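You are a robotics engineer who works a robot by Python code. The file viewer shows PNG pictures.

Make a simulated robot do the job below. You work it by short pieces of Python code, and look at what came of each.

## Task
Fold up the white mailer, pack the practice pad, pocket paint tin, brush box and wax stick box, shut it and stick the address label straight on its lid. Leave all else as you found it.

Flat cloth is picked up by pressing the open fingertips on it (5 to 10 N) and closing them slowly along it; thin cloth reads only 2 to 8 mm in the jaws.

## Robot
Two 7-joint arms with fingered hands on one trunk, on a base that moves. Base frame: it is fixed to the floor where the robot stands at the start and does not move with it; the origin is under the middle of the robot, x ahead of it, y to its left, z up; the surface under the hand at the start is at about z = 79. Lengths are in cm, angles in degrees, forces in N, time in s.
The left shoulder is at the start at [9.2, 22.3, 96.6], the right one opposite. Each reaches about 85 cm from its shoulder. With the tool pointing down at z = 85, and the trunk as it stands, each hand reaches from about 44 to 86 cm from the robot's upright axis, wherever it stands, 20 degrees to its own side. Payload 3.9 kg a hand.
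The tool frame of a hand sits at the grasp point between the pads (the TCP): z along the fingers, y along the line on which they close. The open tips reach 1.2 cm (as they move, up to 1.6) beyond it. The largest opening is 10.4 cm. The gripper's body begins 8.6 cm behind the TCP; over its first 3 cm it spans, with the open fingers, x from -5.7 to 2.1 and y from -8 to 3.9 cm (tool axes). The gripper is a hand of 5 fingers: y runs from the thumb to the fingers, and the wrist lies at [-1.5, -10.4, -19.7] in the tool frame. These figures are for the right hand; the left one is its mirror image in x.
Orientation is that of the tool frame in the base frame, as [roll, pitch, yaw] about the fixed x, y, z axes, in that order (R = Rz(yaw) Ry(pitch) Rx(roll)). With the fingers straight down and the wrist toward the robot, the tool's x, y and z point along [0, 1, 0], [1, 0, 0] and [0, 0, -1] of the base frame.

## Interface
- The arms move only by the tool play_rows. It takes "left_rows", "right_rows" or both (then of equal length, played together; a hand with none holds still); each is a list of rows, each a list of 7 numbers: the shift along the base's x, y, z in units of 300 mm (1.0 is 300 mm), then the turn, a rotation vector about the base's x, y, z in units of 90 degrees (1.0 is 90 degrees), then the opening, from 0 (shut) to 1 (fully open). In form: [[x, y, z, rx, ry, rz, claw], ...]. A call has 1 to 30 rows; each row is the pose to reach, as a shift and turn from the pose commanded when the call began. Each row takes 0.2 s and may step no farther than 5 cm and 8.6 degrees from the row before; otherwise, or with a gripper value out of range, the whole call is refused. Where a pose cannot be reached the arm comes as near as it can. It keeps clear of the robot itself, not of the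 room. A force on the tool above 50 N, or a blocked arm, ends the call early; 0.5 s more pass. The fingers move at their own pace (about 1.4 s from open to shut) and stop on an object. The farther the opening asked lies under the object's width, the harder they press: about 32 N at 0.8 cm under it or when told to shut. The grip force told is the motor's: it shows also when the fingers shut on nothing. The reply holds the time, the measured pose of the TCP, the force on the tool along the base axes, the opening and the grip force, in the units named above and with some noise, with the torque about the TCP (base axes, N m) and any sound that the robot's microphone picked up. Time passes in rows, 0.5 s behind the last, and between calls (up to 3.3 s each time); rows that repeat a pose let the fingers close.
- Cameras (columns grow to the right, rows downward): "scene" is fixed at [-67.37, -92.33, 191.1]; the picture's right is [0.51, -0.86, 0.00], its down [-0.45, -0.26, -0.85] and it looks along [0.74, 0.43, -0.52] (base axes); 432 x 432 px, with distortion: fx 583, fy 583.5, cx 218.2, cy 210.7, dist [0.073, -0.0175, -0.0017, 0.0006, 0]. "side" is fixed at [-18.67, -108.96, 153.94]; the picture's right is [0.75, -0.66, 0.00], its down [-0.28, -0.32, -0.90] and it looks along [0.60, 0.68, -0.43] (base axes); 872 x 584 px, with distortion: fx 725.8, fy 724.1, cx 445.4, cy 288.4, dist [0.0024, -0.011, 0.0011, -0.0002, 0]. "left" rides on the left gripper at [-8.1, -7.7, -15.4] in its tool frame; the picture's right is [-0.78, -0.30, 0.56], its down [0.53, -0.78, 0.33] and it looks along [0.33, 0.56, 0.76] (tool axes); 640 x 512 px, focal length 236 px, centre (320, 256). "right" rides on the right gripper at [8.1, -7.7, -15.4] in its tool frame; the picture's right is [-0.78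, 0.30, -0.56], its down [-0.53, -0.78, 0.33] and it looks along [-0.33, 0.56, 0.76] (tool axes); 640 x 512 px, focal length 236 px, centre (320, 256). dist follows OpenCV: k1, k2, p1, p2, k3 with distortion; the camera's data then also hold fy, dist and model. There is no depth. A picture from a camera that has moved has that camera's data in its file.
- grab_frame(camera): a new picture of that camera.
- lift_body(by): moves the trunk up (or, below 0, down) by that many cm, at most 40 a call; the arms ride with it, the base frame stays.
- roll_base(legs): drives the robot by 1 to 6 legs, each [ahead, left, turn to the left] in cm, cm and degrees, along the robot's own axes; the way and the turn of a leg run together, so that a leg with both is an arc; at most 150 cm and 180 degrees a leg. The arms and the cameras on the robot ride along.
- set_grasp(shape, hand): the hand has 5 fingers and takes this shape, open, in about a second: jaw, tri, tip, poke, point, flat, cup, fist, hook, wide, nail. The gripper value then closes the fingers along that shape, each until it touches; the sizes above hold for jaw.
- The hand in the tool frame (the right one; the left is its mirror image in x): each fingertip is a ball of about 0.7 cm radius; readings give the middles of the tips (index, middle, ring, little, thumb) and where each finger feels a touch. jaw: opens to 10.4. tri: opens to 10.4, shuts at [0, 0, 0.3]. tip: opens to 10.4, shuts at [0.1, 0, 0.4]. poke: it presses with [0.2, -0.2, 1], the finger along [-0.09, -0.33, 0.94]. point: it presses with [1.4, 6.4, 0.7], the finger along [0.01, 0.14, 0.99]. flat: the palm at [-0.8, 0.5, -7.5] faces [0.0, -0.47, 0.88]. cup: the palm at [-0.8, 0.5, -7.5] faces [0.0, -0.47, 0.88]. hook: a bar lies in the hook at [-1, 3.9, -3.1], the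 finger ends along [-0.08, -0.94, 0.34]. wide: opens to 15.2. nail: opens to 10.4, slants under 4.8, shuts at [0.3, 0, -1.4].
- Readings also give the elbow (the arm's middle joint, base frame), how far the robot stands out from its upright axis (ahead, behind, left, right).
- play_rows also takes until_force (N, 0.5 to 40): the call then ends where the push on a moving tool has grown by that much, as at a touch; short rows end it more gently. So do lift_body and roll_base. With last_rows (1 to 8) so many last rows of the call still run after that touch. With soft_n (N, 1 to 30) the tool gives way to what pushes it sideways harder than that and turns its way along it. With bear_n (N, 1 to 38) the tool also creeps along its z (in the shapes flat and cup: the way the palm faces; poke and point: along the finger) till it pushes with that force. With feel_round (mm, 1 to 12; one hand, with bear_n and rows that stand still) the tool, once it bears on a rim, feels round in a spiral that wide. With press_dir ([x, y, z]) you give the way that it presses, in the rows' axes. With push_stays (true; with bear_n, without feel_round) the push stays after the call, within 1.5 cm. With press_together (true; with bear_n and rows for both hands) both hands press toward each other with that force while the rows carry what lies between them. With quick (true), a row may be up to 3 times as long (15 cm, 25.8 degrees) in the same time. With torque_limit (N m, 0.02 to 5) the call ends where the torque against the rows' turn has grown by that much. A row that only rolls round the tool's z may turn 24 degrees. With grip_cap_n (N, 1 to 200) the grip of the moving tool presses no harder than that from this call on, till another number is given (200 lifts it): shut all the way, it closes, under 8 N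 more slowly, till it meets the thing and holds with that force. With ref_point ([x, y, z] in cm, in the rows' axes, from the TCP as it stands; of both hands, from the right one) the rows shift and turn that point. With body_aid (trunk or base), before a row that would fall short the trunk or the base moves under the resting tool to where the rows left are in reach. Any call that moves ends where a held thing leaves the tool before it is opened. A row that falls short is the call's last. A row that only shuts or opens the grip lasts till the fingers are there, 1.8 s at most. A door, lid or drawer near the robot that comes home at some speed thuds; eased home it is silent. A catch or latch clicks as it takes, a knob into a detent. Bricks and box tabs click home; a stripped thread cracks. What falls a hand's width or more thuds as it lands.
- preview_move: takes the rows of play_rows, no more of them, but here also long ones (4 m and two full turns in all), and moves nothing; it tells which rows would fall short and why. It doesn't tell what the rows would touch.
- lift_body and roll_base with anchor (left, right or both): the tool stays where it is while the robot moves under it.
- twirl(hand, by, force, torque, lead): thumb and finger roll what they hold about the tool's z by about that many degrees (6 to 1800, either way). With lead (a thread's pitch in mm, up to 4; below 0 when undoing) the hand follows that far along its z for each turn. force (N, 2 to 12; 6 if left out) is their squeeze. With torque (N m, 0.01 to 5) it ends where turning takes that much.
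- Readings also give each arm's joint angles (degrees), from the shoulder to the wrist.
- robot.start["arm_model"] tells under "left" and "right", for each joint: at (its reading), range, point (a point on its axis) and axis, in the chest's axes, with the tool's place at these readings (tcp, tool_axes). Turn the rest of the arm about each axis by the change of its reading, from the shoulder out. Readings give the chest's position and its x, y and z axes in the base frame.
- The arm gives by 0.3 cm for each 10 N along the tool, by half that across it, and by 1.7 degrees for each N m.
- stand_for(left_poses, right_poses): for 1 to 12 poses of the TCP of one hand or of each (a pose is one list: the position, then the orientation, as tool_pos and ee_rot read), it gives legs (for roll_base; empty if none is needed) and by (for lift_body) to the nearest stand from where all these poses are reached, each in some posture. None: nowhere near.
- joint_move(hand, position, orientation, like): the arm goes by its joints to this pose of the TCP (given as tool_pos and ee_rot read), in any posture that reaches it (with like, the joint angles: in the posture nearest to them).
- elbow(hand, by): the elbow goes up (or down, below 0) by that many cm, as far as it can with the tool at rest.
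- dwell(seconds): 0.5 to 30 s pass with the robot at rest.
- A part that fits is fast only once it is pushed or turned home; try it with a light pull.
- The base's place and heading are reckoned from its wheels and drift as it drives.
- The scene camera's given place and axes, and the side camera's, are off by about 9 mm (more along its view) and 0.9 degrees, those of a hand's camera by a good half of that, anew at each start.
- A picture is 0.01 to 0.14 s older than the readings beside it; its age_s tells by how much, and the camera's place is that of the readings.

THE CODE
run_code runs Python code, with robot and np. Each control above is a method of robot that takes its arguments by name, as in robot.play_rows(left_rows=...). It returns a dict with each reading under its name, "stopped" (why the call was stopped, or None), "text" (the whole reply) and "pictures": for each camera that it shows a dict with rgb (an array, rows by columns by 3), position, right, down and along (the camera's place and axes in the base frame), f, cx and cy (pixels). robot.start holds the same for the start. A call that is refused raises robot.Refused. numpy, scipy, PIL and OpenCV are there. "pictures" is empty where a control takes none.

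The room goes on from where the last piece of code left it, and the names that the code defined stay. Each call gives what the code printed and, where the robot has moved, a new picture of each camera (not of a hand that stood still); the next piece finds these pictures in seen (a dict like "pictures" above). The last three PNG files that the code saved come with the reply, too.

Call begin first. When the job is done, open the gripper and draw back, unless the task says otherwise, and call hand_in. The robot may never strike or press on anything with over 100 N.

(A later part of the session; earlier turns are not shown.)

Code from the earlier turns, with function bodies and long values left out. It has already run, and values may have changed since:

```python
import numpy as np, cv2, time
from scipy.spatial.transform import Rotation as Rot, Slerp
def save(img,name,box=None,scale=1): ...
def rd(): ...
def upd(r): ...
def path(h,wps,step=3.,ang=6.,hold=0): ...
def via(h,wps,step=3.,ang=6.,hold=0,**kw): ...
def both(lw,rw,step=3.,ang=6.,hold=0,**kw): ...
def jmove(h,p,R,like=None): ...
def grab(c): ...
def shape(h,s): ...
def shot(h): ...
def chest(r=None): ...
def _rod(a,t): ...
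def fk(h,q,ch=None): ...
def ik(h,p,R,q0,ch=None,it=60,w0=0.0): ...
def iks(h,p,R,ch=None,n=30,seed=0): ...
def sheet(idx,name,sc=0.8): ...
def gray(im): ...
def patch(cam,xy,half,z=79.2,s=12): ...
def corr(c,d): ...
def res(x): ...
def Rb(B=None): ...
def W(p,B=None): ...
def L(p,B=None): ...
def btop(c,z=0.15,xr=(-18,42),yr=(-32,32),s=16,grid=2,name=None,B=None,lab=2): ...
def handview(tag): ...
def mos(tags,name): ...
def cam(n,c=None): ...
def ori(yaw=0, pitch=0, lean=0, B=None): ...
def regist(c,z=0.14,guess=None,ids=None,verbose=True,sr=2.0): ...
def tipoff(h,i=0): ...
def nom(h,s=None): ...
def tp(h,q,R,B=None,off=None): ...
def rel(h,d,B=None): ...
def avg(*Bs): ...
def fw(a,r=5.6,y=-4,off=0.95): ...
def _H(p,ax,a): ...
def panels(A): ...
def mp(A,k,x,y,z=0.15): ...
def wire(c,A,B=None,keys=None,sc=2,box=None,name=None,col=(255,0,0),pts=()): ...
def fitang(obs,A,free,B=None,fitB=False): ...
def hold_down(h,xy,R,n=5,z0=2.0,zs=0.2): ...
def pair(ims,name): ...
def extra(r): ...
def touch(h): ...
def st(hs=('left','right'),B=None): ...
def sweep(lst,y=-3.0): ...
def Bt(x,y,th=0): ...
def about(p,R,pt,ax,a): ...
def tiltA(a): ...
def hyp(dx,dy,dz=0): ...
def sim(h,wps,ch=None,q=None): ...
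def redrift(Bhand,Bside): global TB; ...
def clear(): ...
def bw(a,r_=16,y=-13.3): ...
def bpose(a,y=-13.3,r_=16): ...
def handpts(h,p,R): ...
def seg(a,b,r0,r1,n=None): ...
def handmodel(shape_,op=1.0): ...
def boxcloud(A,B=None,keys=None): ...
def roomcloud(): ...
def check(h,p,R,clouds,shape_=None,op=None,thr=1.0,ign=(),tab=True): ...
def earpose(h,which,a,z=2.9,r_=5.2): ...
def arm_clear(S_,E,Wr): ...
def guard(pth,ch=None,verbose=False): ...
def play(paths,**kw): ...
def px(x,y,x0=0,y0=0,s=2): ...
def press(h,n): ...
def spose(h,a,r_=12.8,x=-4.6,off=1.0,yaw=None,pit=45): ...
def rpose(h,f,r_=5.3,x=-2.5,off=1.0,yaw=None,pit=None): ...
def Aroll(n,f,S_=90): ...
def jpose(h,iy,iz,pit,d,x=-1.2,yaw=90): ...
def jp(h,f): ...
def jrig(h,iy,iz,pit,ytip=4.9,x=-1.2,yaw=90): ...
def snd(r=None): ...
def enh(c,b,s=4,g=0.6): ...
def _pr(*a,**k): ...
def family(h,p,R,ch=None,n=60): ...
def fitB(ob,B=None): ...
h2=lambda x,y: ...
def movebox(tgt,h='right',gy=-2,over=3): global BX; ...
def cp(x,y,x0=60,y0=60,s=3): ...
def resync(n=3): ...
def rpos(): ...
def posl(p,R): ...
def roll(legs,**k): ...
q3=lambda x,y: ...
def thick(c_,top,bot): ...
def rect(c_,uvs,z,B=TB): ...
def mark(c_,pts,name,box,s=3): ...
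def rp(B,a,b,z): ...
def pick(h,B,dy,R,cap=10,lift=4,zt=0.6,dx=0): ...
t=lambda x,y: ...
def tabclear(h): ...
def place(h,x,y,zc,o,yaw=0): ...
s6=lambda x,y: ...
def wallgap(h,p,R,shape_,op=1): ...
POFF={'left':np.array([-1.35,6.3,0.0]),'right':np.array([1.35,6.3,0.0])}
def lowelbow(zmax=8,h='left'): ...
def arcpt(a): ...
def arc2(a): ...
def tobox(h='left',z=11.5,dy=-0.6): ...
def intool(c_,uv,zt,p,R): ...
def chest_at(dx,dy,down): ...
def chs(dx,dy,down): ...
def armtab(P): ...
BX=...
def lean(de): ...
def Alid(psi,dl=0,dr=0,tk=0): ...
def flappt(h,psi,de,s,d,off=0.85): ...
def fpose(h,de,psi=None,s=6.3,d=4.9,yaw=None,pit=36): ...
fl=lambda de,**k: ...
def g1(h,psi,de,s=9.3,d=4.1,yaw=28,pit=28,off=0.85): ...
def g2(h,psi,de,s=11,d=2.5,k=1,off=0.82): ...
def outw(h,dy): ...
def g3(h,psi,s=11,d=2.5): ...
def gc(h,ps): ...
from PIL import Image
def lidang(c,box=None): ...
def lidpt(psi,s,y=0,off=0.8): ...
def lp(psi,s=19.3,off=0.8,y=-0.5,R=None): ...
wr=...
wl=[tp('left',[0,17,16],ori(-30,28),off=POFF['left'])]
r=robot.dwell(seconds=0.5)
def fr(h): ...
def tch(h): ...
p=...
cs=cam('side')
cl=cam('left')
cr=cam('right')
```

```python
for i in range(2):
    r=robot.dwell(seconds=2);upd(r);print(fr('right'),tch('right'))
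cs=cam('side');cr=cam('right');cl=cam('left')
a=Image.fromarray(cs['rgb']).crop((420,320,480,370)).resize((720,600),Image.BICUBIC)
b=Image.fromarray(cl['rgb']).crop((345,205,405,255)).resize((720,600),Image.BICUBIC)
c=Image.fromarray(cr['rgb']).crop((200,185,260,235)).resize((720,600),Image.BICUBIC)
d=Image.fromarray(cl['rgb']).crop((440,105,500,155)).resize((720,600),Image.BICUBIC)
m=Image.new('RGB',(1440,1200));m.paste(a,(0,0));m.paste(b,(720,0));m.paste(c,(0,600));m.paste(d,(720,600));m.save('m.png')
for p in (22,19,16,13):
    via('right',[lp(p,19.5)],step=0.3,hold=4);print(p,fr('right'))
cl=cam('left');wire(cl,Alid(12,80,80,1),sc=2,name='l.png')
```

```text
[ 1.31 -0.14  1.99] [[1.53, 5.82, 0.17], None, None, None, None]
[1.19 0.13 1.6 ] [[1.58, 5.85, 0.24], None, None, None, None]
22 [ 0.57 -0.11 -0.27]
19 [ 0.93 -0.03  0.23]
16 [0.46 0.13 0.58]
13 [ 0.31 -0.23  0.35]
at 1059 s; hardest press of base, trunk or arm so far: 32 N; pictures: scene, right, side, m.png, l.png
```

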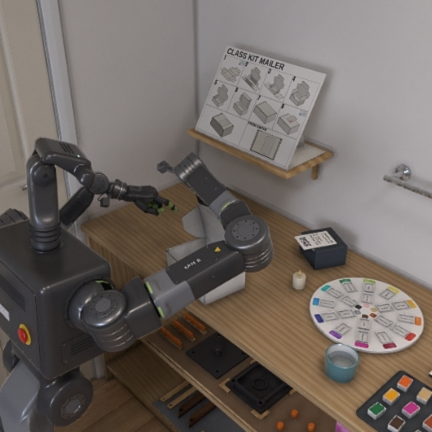

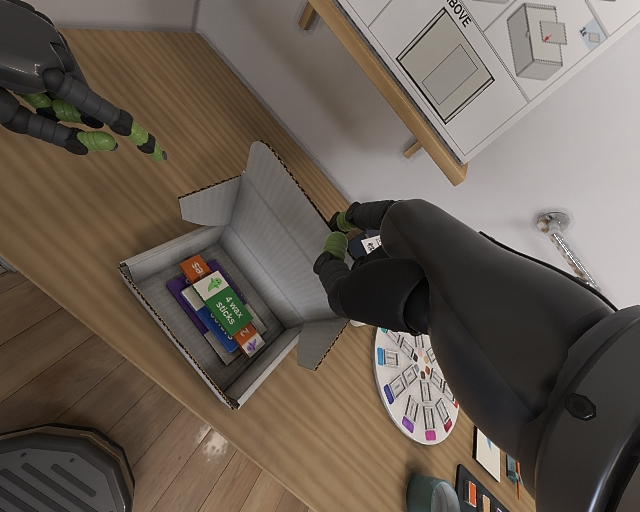

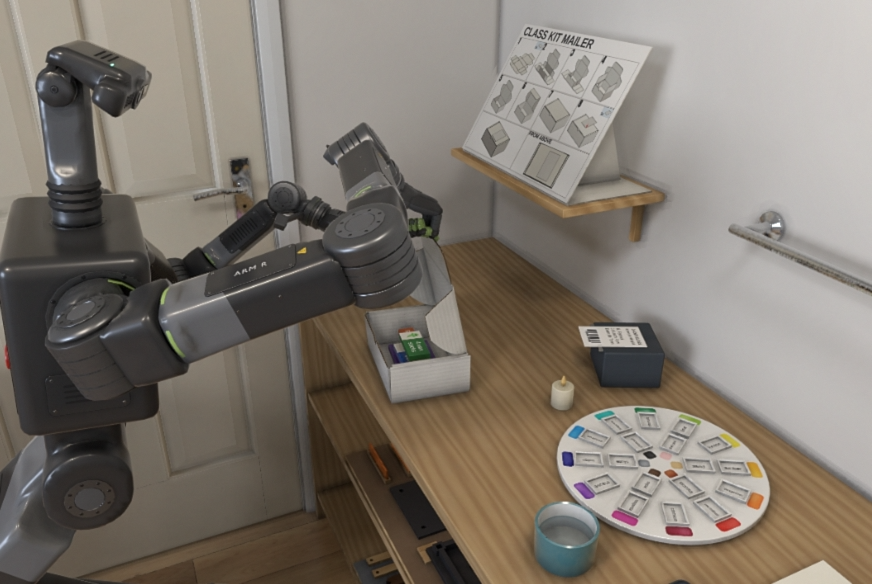

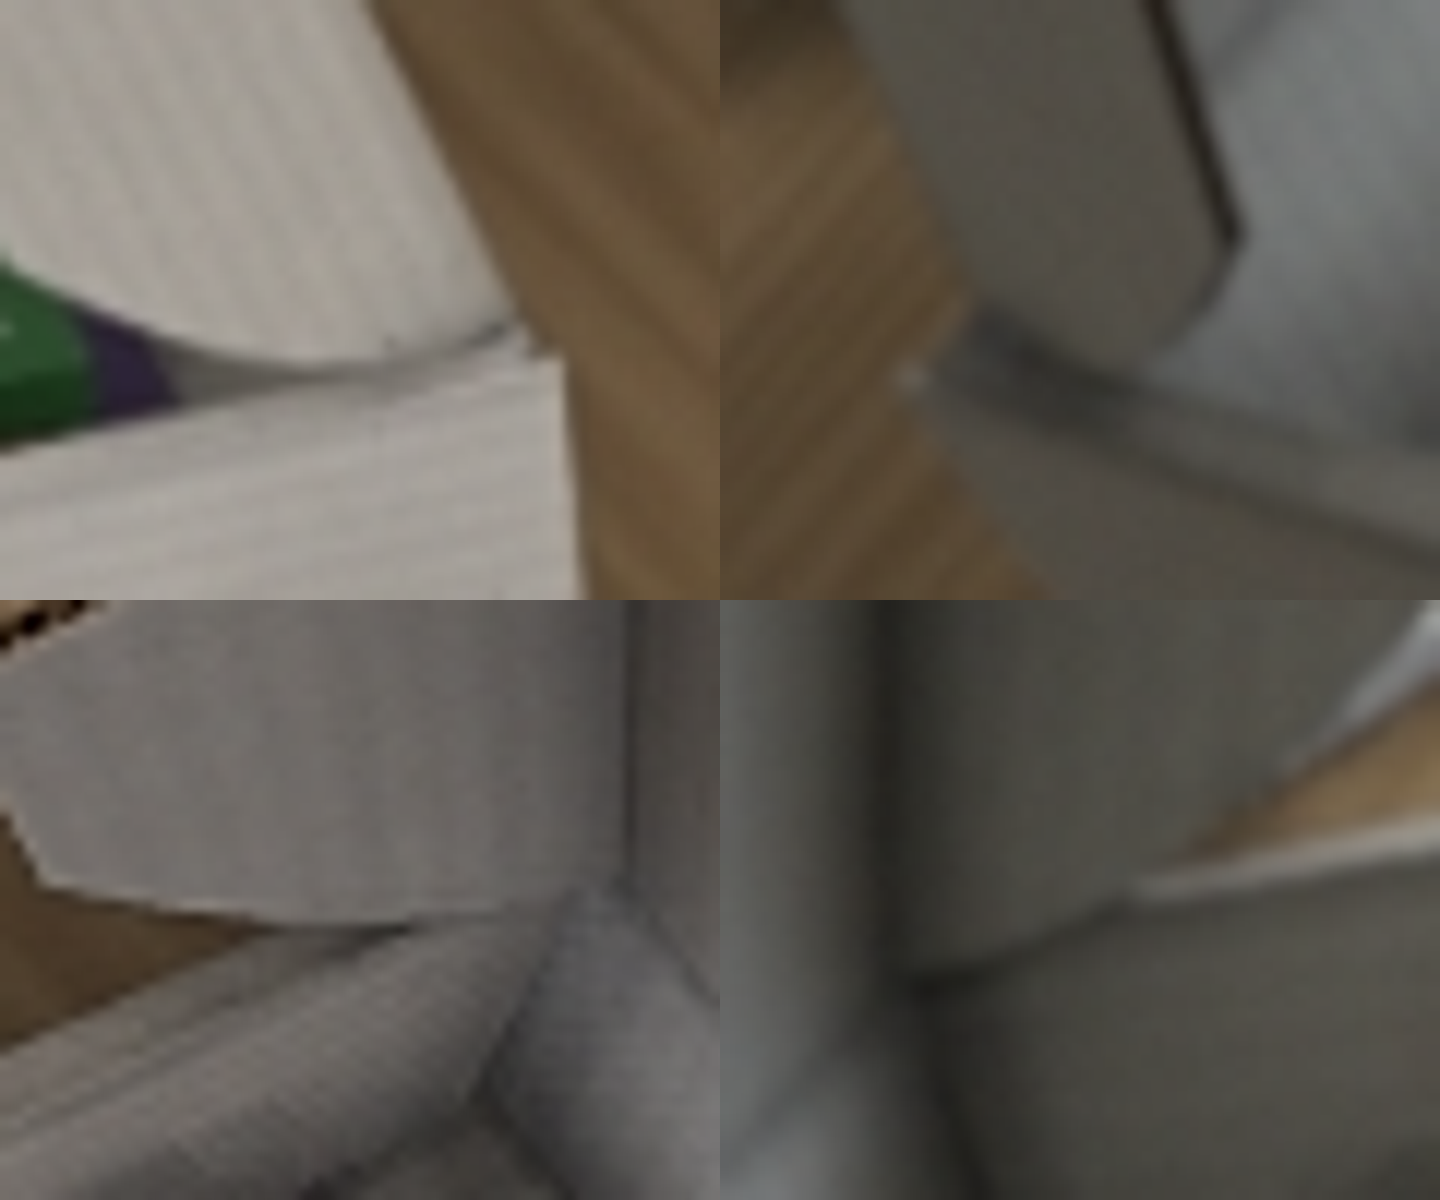

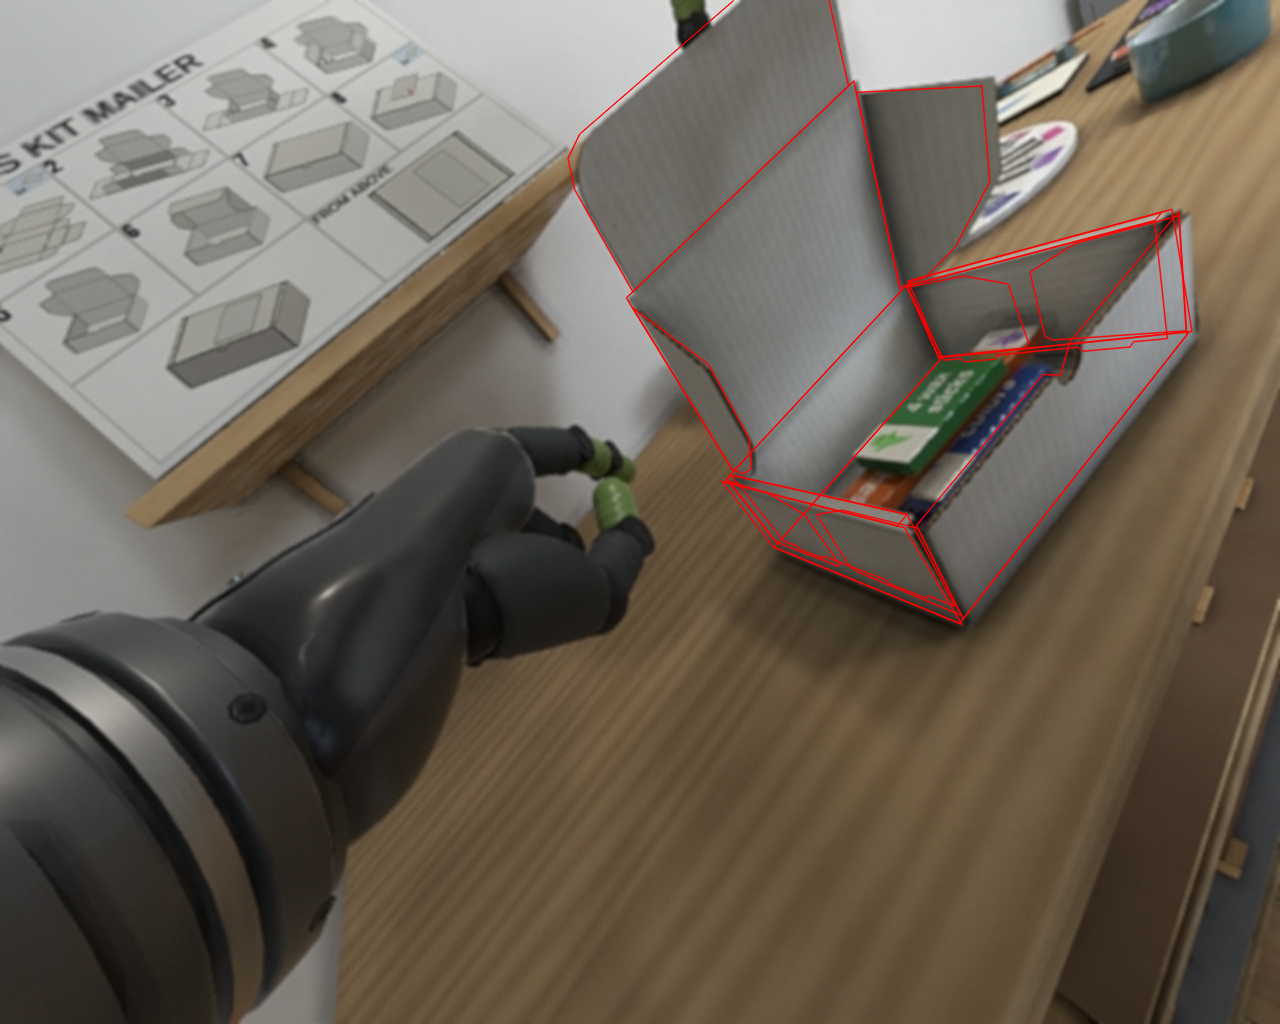

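```python
def orin(h,nt,nw,ww):
    """rotation that takes tool dir nt (right-hand coords) to box dir nw, and wrist->tip toward ww"""
    m=np.array([1 if h=='right' else -1,1,1.])
    nt=np.array(nt)*m;nt/=np.linalg.norm(nt);wt=np.array([2.85,16.7,19.7])*m
    nw=np.array(nw,float);nw/=np.linalg.norm(nw);ww=np.array(ww,float)
    def fr_(a,b):
        b=b-a*(a@b);b/=np.linalg.norm(b);return np.c_[a,b,np.cross(a,b)]
    return Rb(BX)*Rot.from_matrix(fr_(nw,ww)@fr_(nt,wt).T)
def R4(h,be=28,nt=(0.35,-0.3,0.89)):
    sg=-1 if h=='right' else 1;b=np.radians(be)
    return orin(h,nt,[0,-sg,0],[np.cos(b),0,-np.sin(b)])
def g4(h,psi,de=95,s=11,d=2.8,off=0.75,be=28): return tp(h,flappt(h,psi,de,s,d,off),R4(h,be),off=POFF[h])
for be in (20,35):
  for h in('left','right'):
    pre=[] if h=='left' else [lp(2,23.5,1.8),tp('right',[5,-13,31],ori(25,10),off=POFF['right']),tp('right',[3,-16,22],ori(30,25),off=POFF['right'])]
    sim(h,pre+[g4(h,2,78,off=3,be=be),g4(h,2,be=be),g4(h,30,be=be),g4(h,55,be=be)])
for ps,de in[(2,78),(2,95),(30,95),(55,95)]:
    print(ps,de,check('right',*g4('right',ps,de),boxcloud(Alid(ps,de,de)),thr=1.5))
```

```text
left [ 34.  24.   4. 106.  63. -77.  54.] err 0.02 elb [-38.  17.   6.] wr [-15.  16.  26.]
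  left [ 32.  22.   1. 111.  60. -77.  58.] err 0.0 elb [-39.  16.   5.] wr [-17.  13.  26.]
  left [ 21.  23.   5. 119.  61. -75.  57.] err 0.01 elb [-44.  17.   3.] wr [-21.  14.  23.]
  left [ 12.  22.   8. 121.  62. -71.  51.] err 0.01 elb [-49.  17.   2.] wr [-24.  14.  19.]
  right [116.  17. -86.  82.  78. -77.  51.] err 0.02 elb [-25. -48.  43.] wr [-12. -22.  50.]
  right [116.  43. -85. 110.  73. -73.  55.] err 0.02 elb [-31. -62.  41.] wr [-19. -35.  48.]
  right [ 99.  59. -91. 129.  38. -54.  67.] err 0.0 elb [-36. -68.  33.] wr [-24. -40.  33.]
  right [ 71.  51. -73. 127.  21. -54. 144.] err 0.03 elb [-34. -65.  23.] wr [-24. -37.  26.]
  right [ 71.  45. -74. 127.  19. -59. 145.] err 0.0 elb [-32. -63.  22.] wr [-24. -34.  26.]
  right [ 65.  46. -76. 134.  10. -65. 149.] err 0.01 elb [-34. -63.  20.] wr [-29. -33.  23.]
  right [ 57.  45. -80. 136.  -1. -65. 152.] err 0.01 elb [-35. -63.  17.] wr [-31. -33.  19.]
  left [ 44.  26.  -1. 101.  63. -91.  66.] err 0.0 elb [-34.  18.  10.] wr [-13.  16.  31.]
  left [ 43.  24.  -3. 106.  61. -91.  71.] err 0.0 elb [-34.  17.   9.] wr [-14.  13.  31.]
  left [ 33.  25.   1. 116.  62. -91.  71.] err 0.01 elb [-39.  18.   6.] wr [-19.  14.  28.]
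  left [ 23.  25.   4. 120.  62. -87.  68.] err 0.01 elb [-44.  18.   4.] wr [-21.  14.  24.]
  right [116.  17. -86.  82.  78. -77.  51.] err 0.02 elb [-25. -48.  43.] wr [-12. -22.  50.]
  right [116.  43. -85. 110.  73. -73.  55.] err 0.02 elb [-31. -62.  41.] wr [-19. -35.  48.]
  right [ 99.  59. -91. 129.  38. -54.  67.] err 0.0 elb [-36. -68.  33.] wr [-24. -40.  33.]
  right [ 82.  51. -75. 123.  48. -57. 140.] err 0.01 elb [-33. -65.  27.] wr [-21. -37.  31.]
  right [ 82.  45. -76. 123.  45. -61. 144.] err 0.0 elb [-31. -63.  26.] wr [-21. -34.  31.]
  right [ 78.  46. -78. 132.  36. -64. 151.] err 0.01 elb [-32. -63.  25.] wr [-26. -33.  28.]
  right [ 71.  46. -81. 135.  25. -65. 155.] err 0.01 elb [-33. -63.  22.] wr [-29. -33.  24.]
2 78 ['itip-DR -0.0', 'idx-DR 1.2']
2 95 ['itip-DR 0.0', 'idx-DR 1.4']
30 95 ['itip-DR 0.0', 'idx-DR 1.4']
55 95 ['itip-DR 0.0', 'idx-DR 1.4']
at 1059 s; hardest press of base, trunk or arm so far: 32 N; pictures: none, as the robot has not moved
```

```python
via('right',[lp(7,19.5),lp(2,19.6,1.7)],step=0.6)
via('right',[lp(2,23.5,1.7)],step=1)
wr=[tp('right',[5,-13,31],ori(25,10),off=POFF['right']),tp('right',[3.5,-17,22],ori(30,25),off=POFF['right']),g4('right',2,78,off=4.5,be=22),g4('right',2,78,off=2,be=22)]
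via('right',wr,step=2.5,hold=1)
via('left',[g4('left',2,78,off=5,be=22),g4('left',2,78,off=2,be=22)],step=2,hold=2)
st()
cs=cam('side');cl=cam('left');cr=cam('right')
wire(cl,Alid(3,78,78),sc=2,name='l.png');wire(cr,Alid(3,78,78),sc=2,name='r.png')
```

```text
left tcp [-2.1  11.04 18.21] idx [ 4.2  12.43 18.34] thb [ 0.71 13.72 20.36] F [ 0.2 -0.   0.3] w 0.01 g 0.0 elb [-38.  17.   6.] q [ 34  24   2 108  63 -79  57] 
right tcp [ -1.99 -11.09  18.16] idx [  4.31 -12.45  18.34] thb [  0.78 -13.85  20.25] F [ 0.2  0.1 -0. ] w 9.6 g 0.0 elb [-34. -65.  23.] q [ 72  50 -74 128  24 -57 144]
at 1072 s; hardest press of base, trunk or arm so far: 32 N; pictures: scene, right, left, side, l.png, r.png
```

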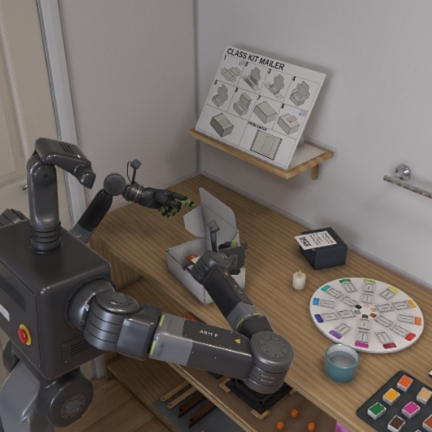

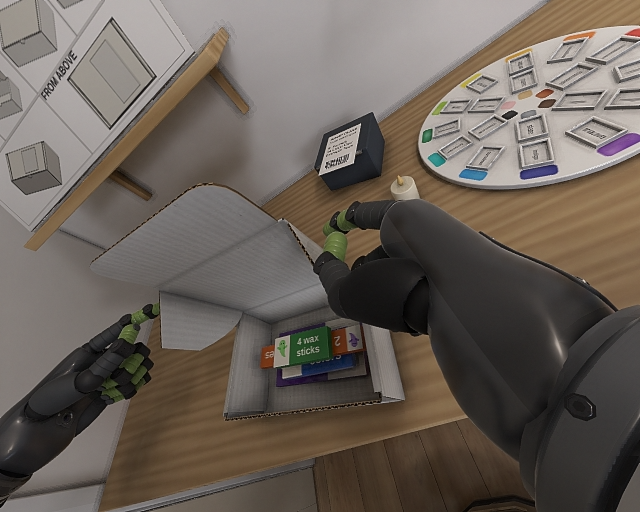

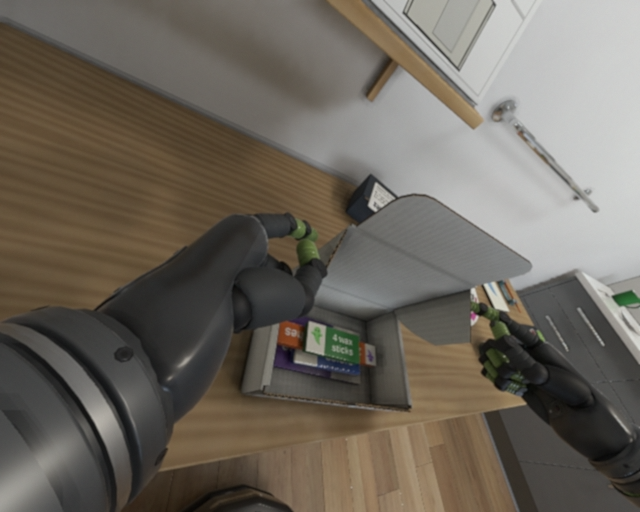

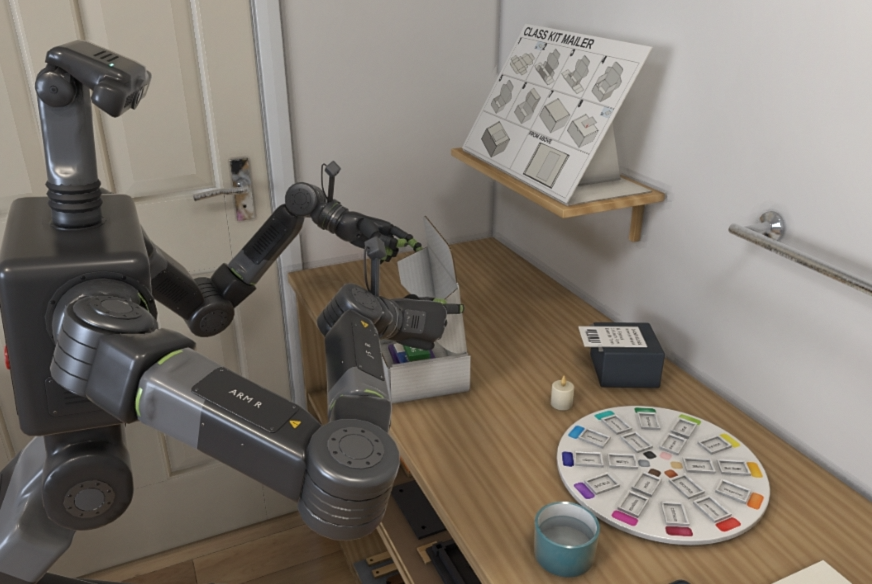

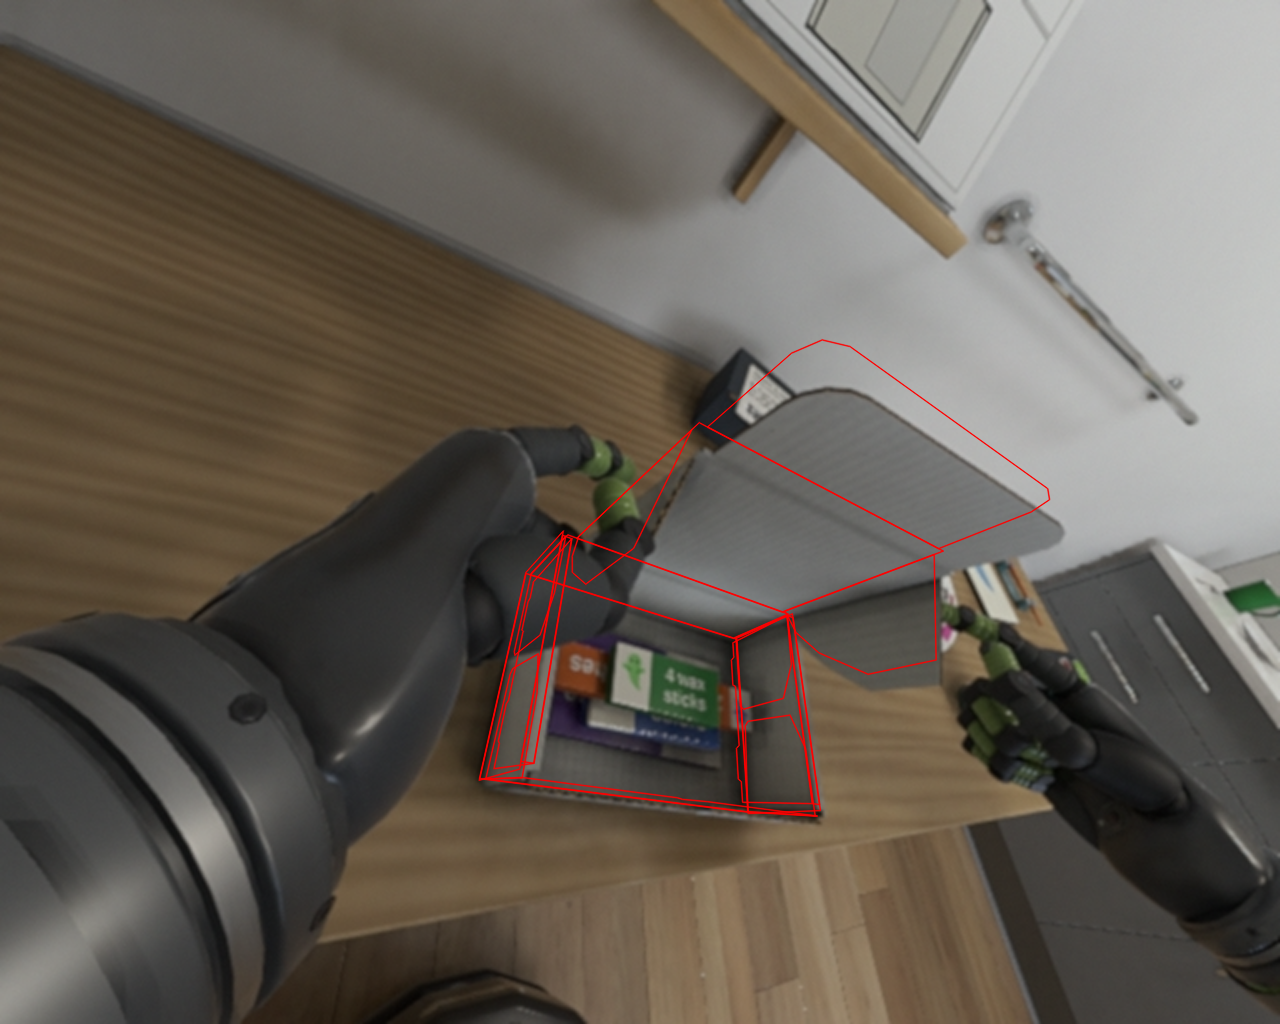

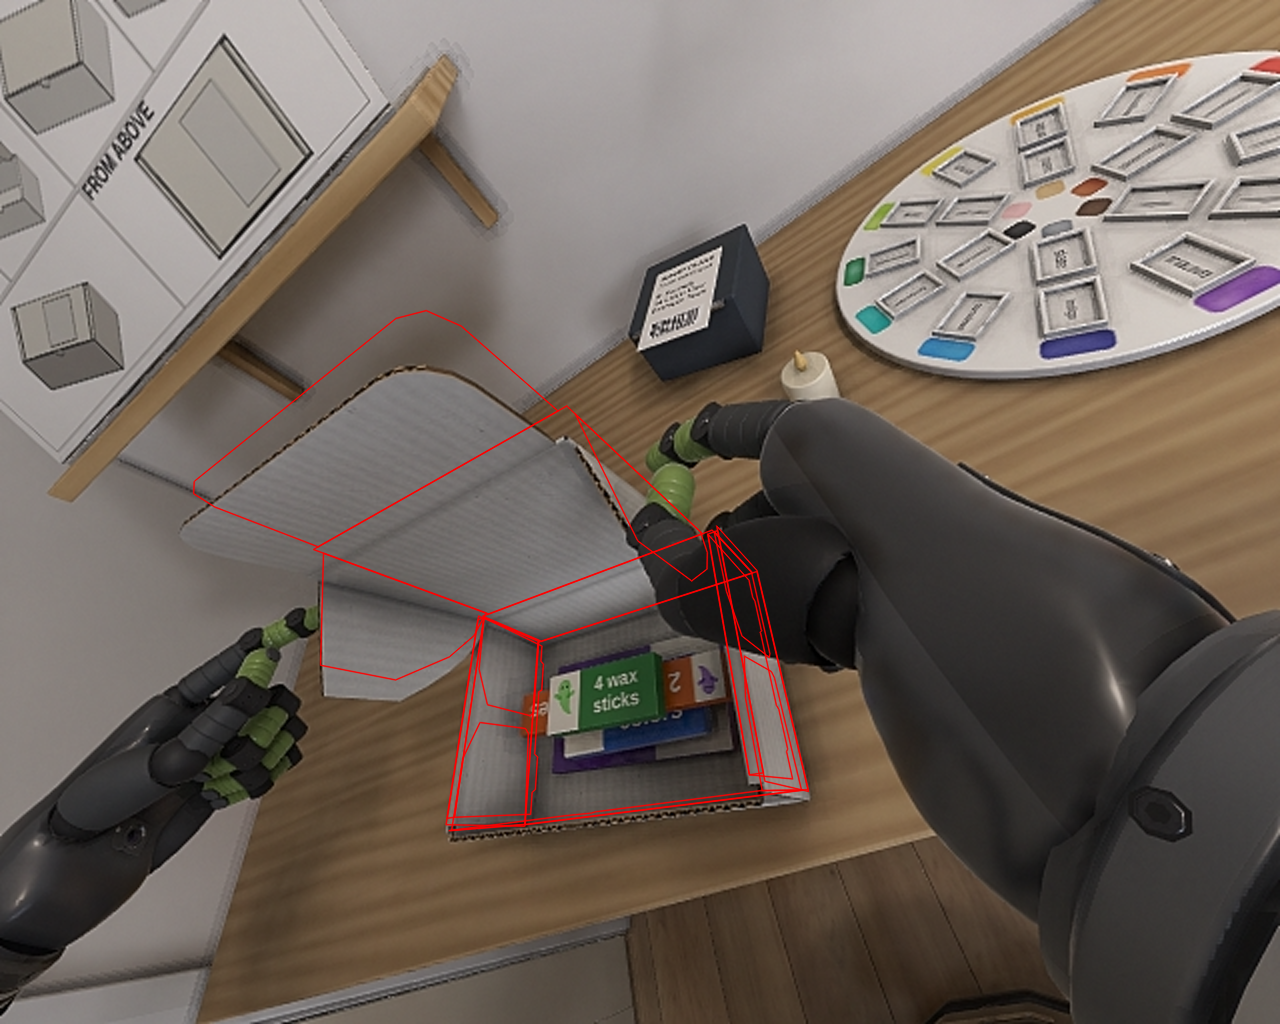

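```python
BX0=dict(BX)
BX={'o':W([-0.25,0,0],BX0),'th':BX0['th']};LHX=7.15
wire(cl,Alid(8,78,78,1),BX,sc=2,name='l.png');wire(cr,Alid(8,78,78,1),BX,sc=2,name='r.png')
wire(cs,Alid(8,78,78,1),BX,sc=5,box=(350,200,500,410),name='s.png')
print(W([0,0,0]),BX['o'])
```

```text
[ 57.05 -16.63  79.  ] [ 57.05 -16.63  79.  ]
at 1072 s; hardest press of base, trunk or arm so far: 32 N; pictures: l.png, r.png, s.png
```

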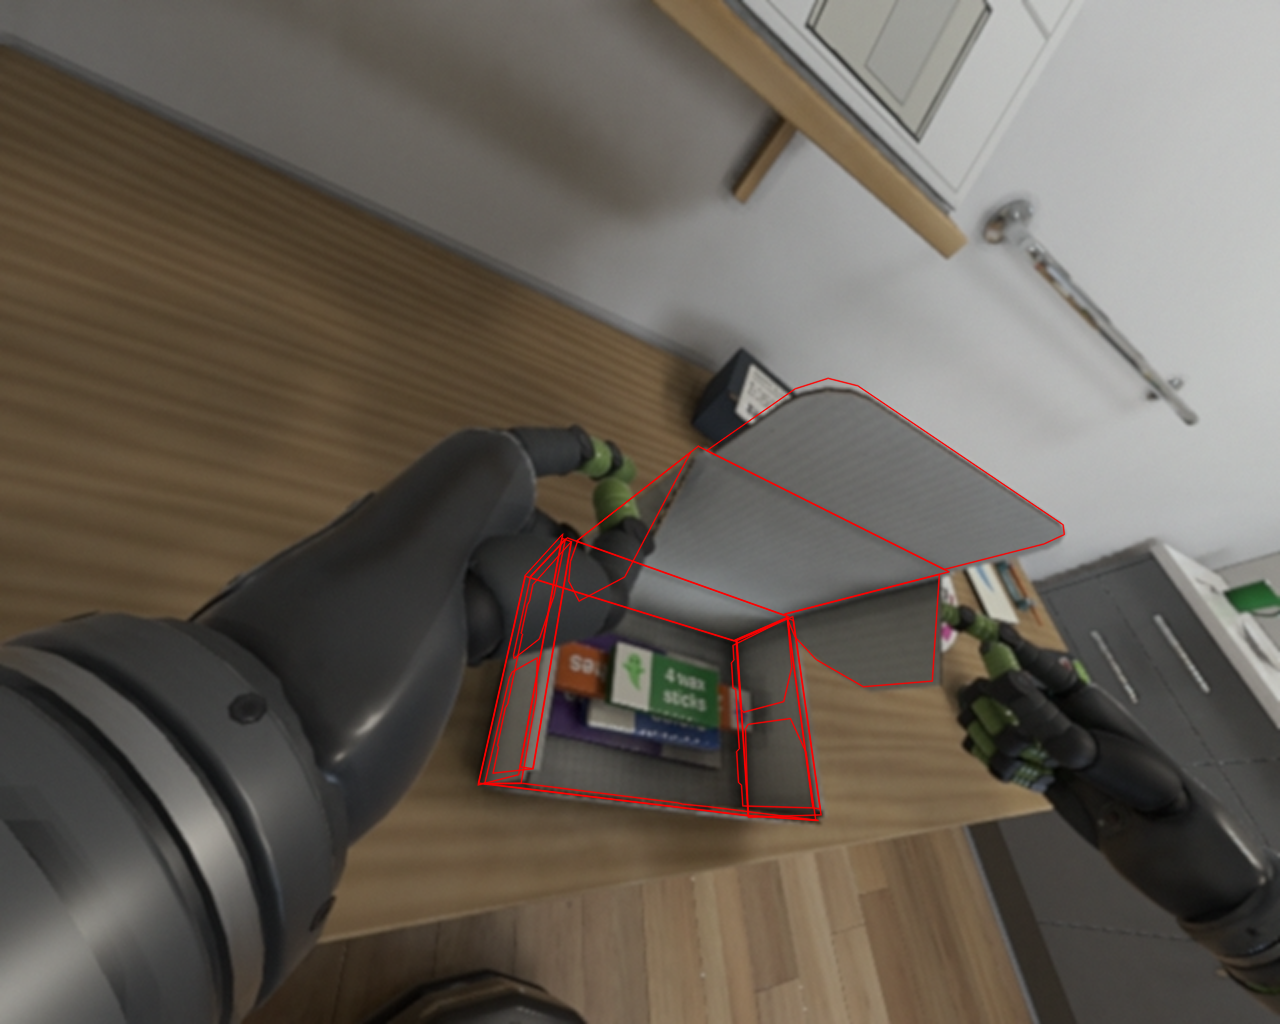

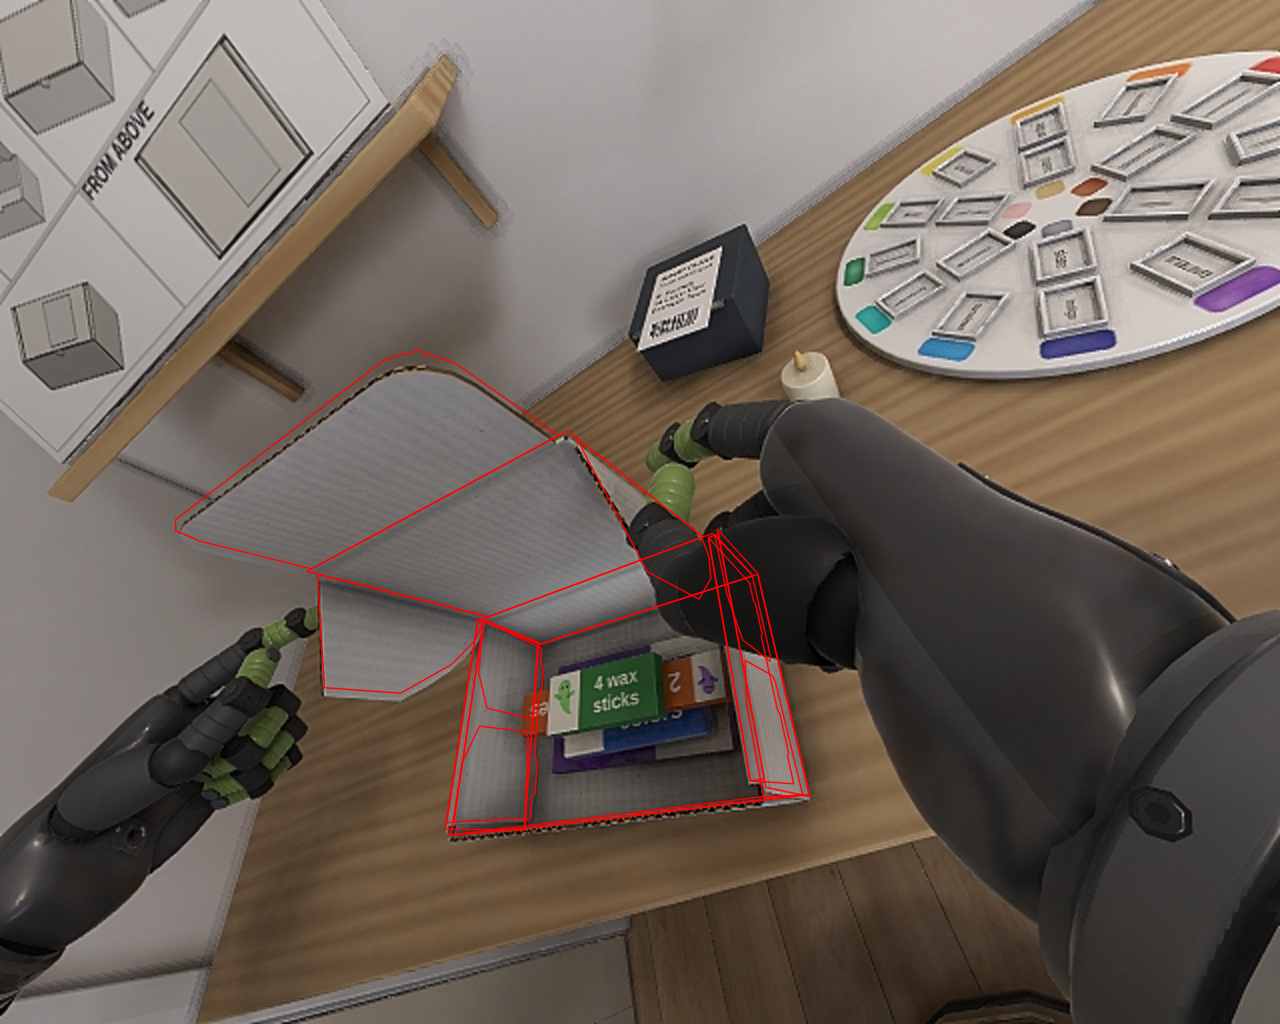

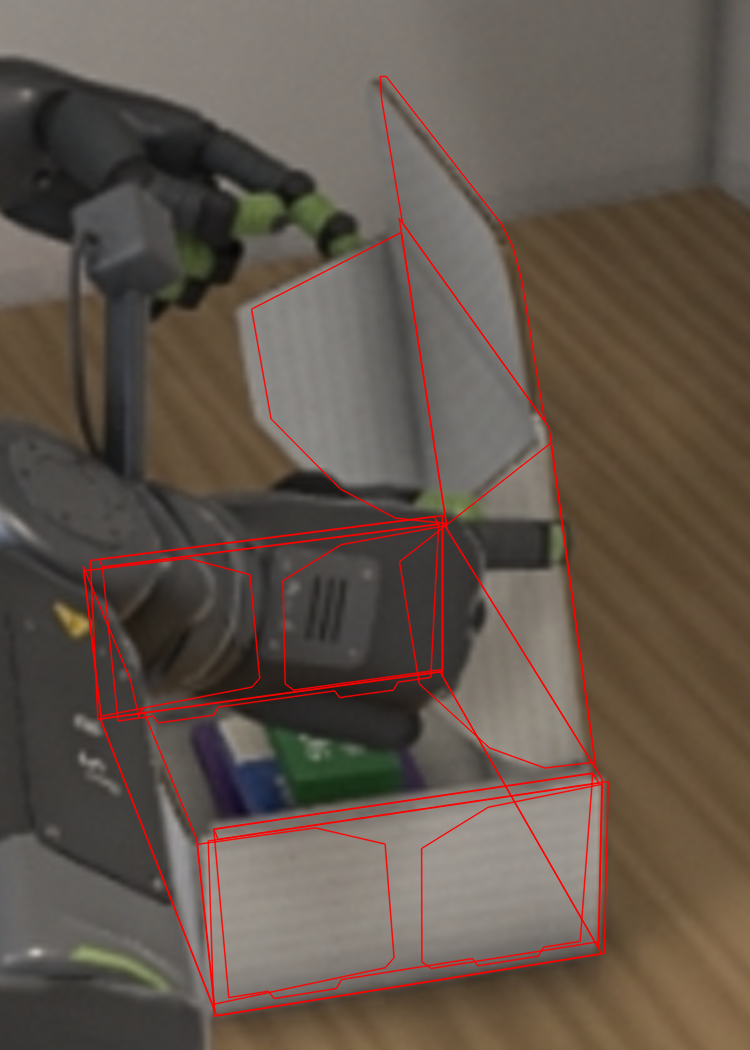

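```python
OF={'left':0.6,'right':0.55}
def g5(h,psi,de=96,off=None,s=11): return g4(h,psi,de,s=s,d=2.7,off=OF[h] if off is None else off,be=22)
seq=[(78,1.6),(80,0.9),(88,0.7),(96,None)]
both([g5('left',9,d,o) for d,o in seq],[g5('right',9,d,o) for d,o in seq],step=0.4,hold=4)
st()
cs=cam('side');cl=cam('left');cr=cam('right')
wire(cl,Alid(9,95,95,1),sc=2,name='l.png');wire(cr,Alid(9,95,95,1),sc=2,name='r.png')
```

```text
left tcp [-3.59  8.86 17.72] idx [ 2.7  10.27 17.84] thb [-0.79 11.54 19.86] F [0.5 1.6 0.2] w 0.01 g 0.0 elb [-39.  17.   5.] q [ 31  23   2 114  60 -79  61] touch: [[-1.57, 6.2, 0.46], -, -, -, -]
right tcp [-3.6  -8.75 17.59] idx [  2.69 -10.13  17.77] thb [ -0.85 -11.52  19.68] F [-0.2 -1.8  0.2] w 9.6 g 0.1 elb [-32. -63.  22.] q [ 71  45 -74 129  20 -62 146] touch: [[1.58, 6.09, 0.42], -, -, -, -]
at 1076 s; hardest press of base, trunk or arm so far: 32 N; pictures: scene, right, left, side, l.png, r.png
```

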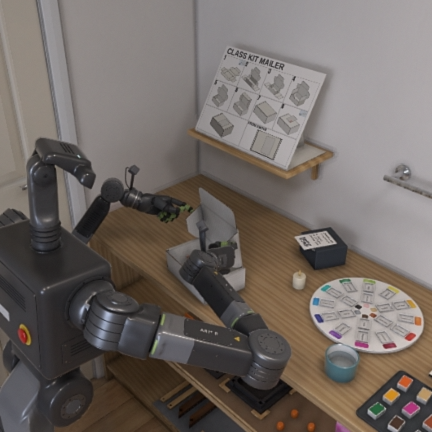

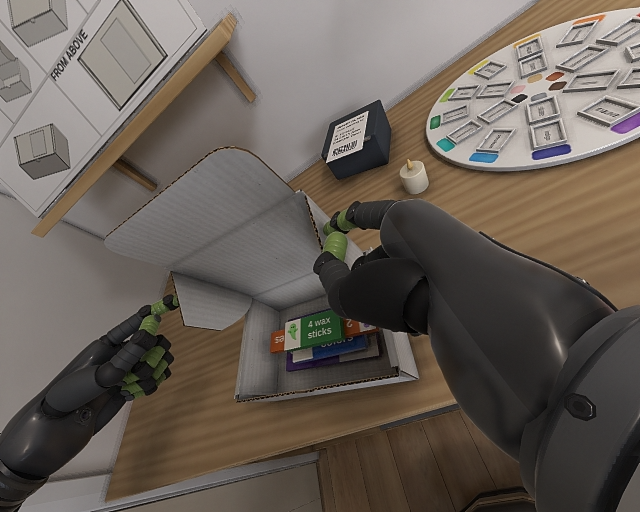

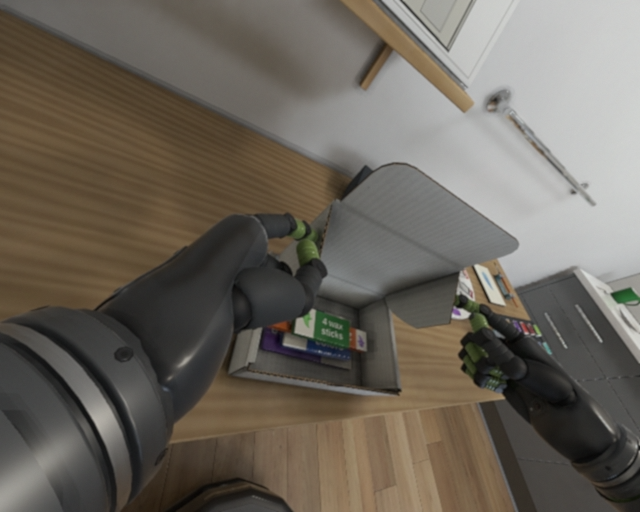

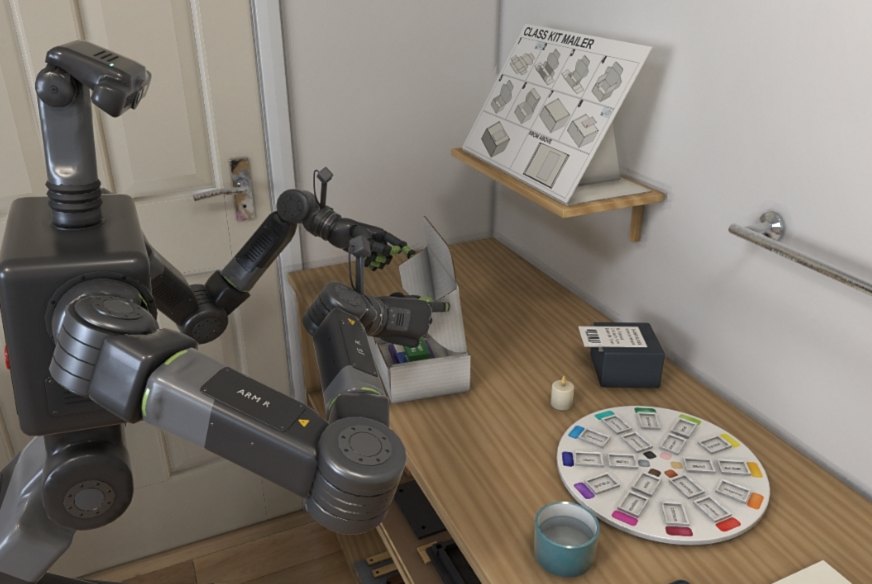

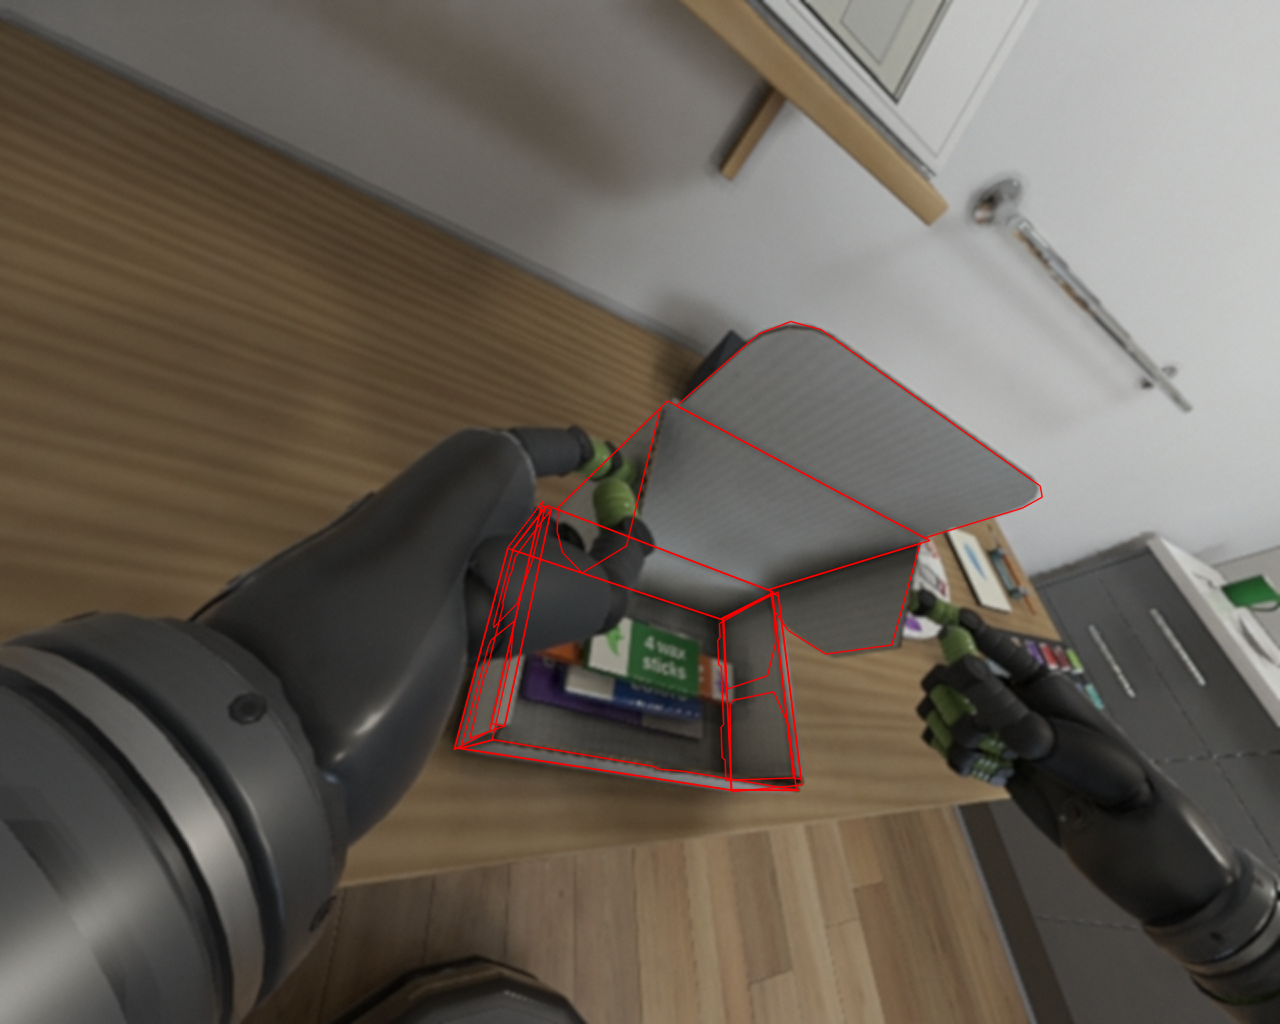

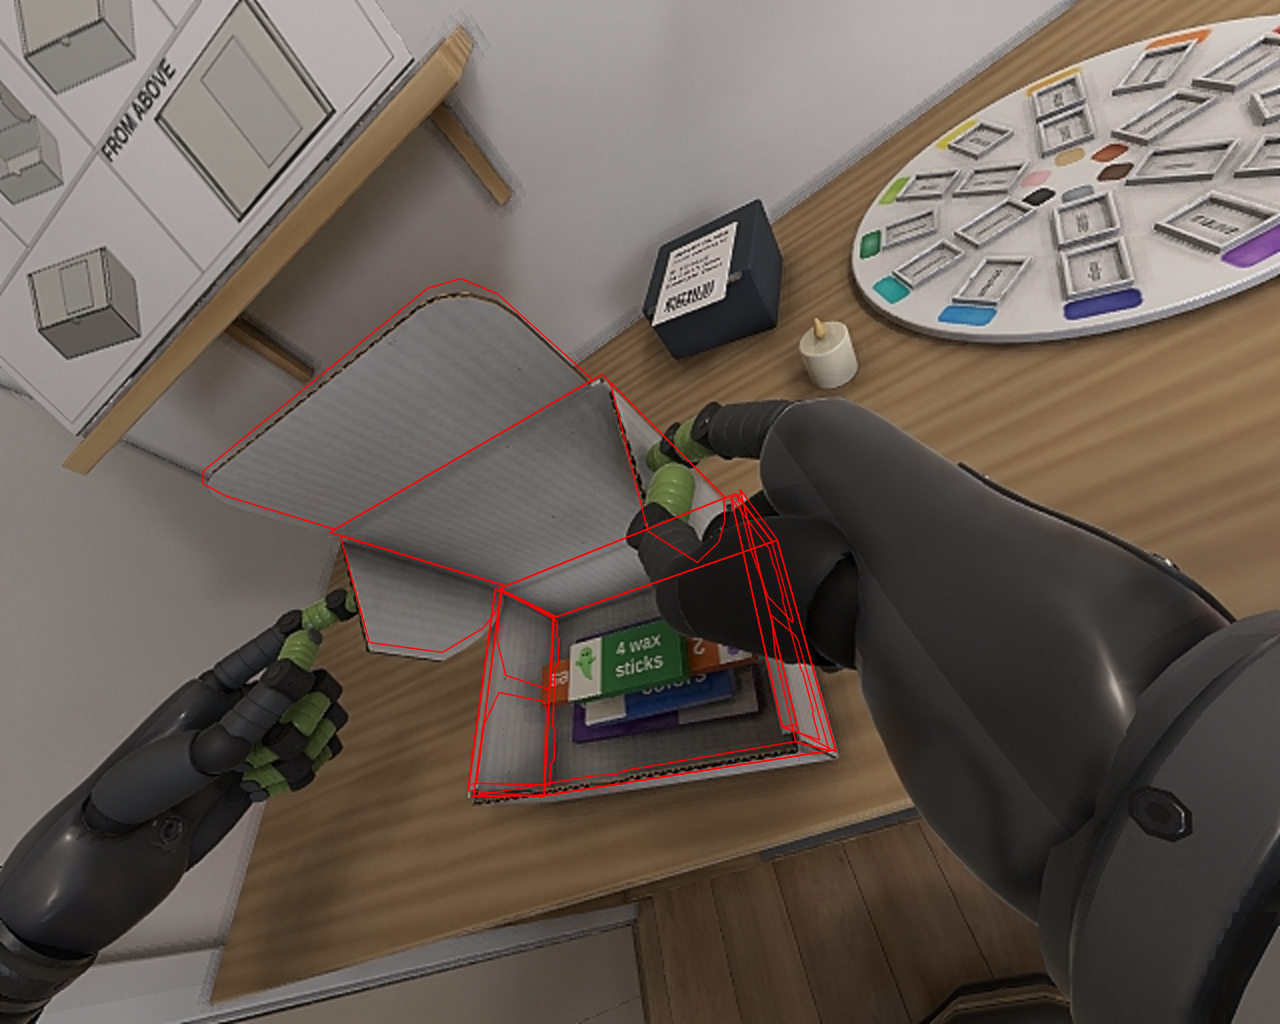

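```python
OF={'left':0.47,'right':0.45}
pp=(9,13,17,21,25,29,34)
both([g5('left',p,s=11-0.2*(p-9)/25) for p in pp],[g5('right',p,s=11-0.2*(p-9)/25) for p in pp],step=0.45,hold=3)
st()
cs=cam('side');cl=cam('left');cr=cam('right')
wire(cl,Alid(30,95,95,1),sc=2,name='l.png');wire(cr,Alid(30,95,95,1),sc=2,name='r.png')
wire(cs,Alid(30,95,95,1),BX,sc=5,box=(350,200,500,410),name='s.png')
```

```text
left tcp [-7.44  8.73 14.65] idx [-1.15 10.15 14.77] thb [-4.64 11.42 16.79] F [0.2 0.6 0.1] w 9.58 g 0.1 elb [-44.  17.   3.] q [ 21  24   5 120  61 -76  59] touch: [[-1.55, 6.12, 0.47], -, -, -, -]
right tcp [-7.62 -8.57 14.65] idx [-1.49 -9.96 14.89] thb [ -4.87 -11.35  16.74] F [ 0.3 -0.6  0.1] w 9.6 g 0.0 elb [-33. -62.  19.] q [ 64  45 -76 134  11 -66 150] touch: [[1.68, 6.13, 0.44], -, -, -, -]
at 1080 s; hardest press of base, trunk or arm so far: 32 N; pictures: scene, right, left, side, l.png, r.png, s.png
```

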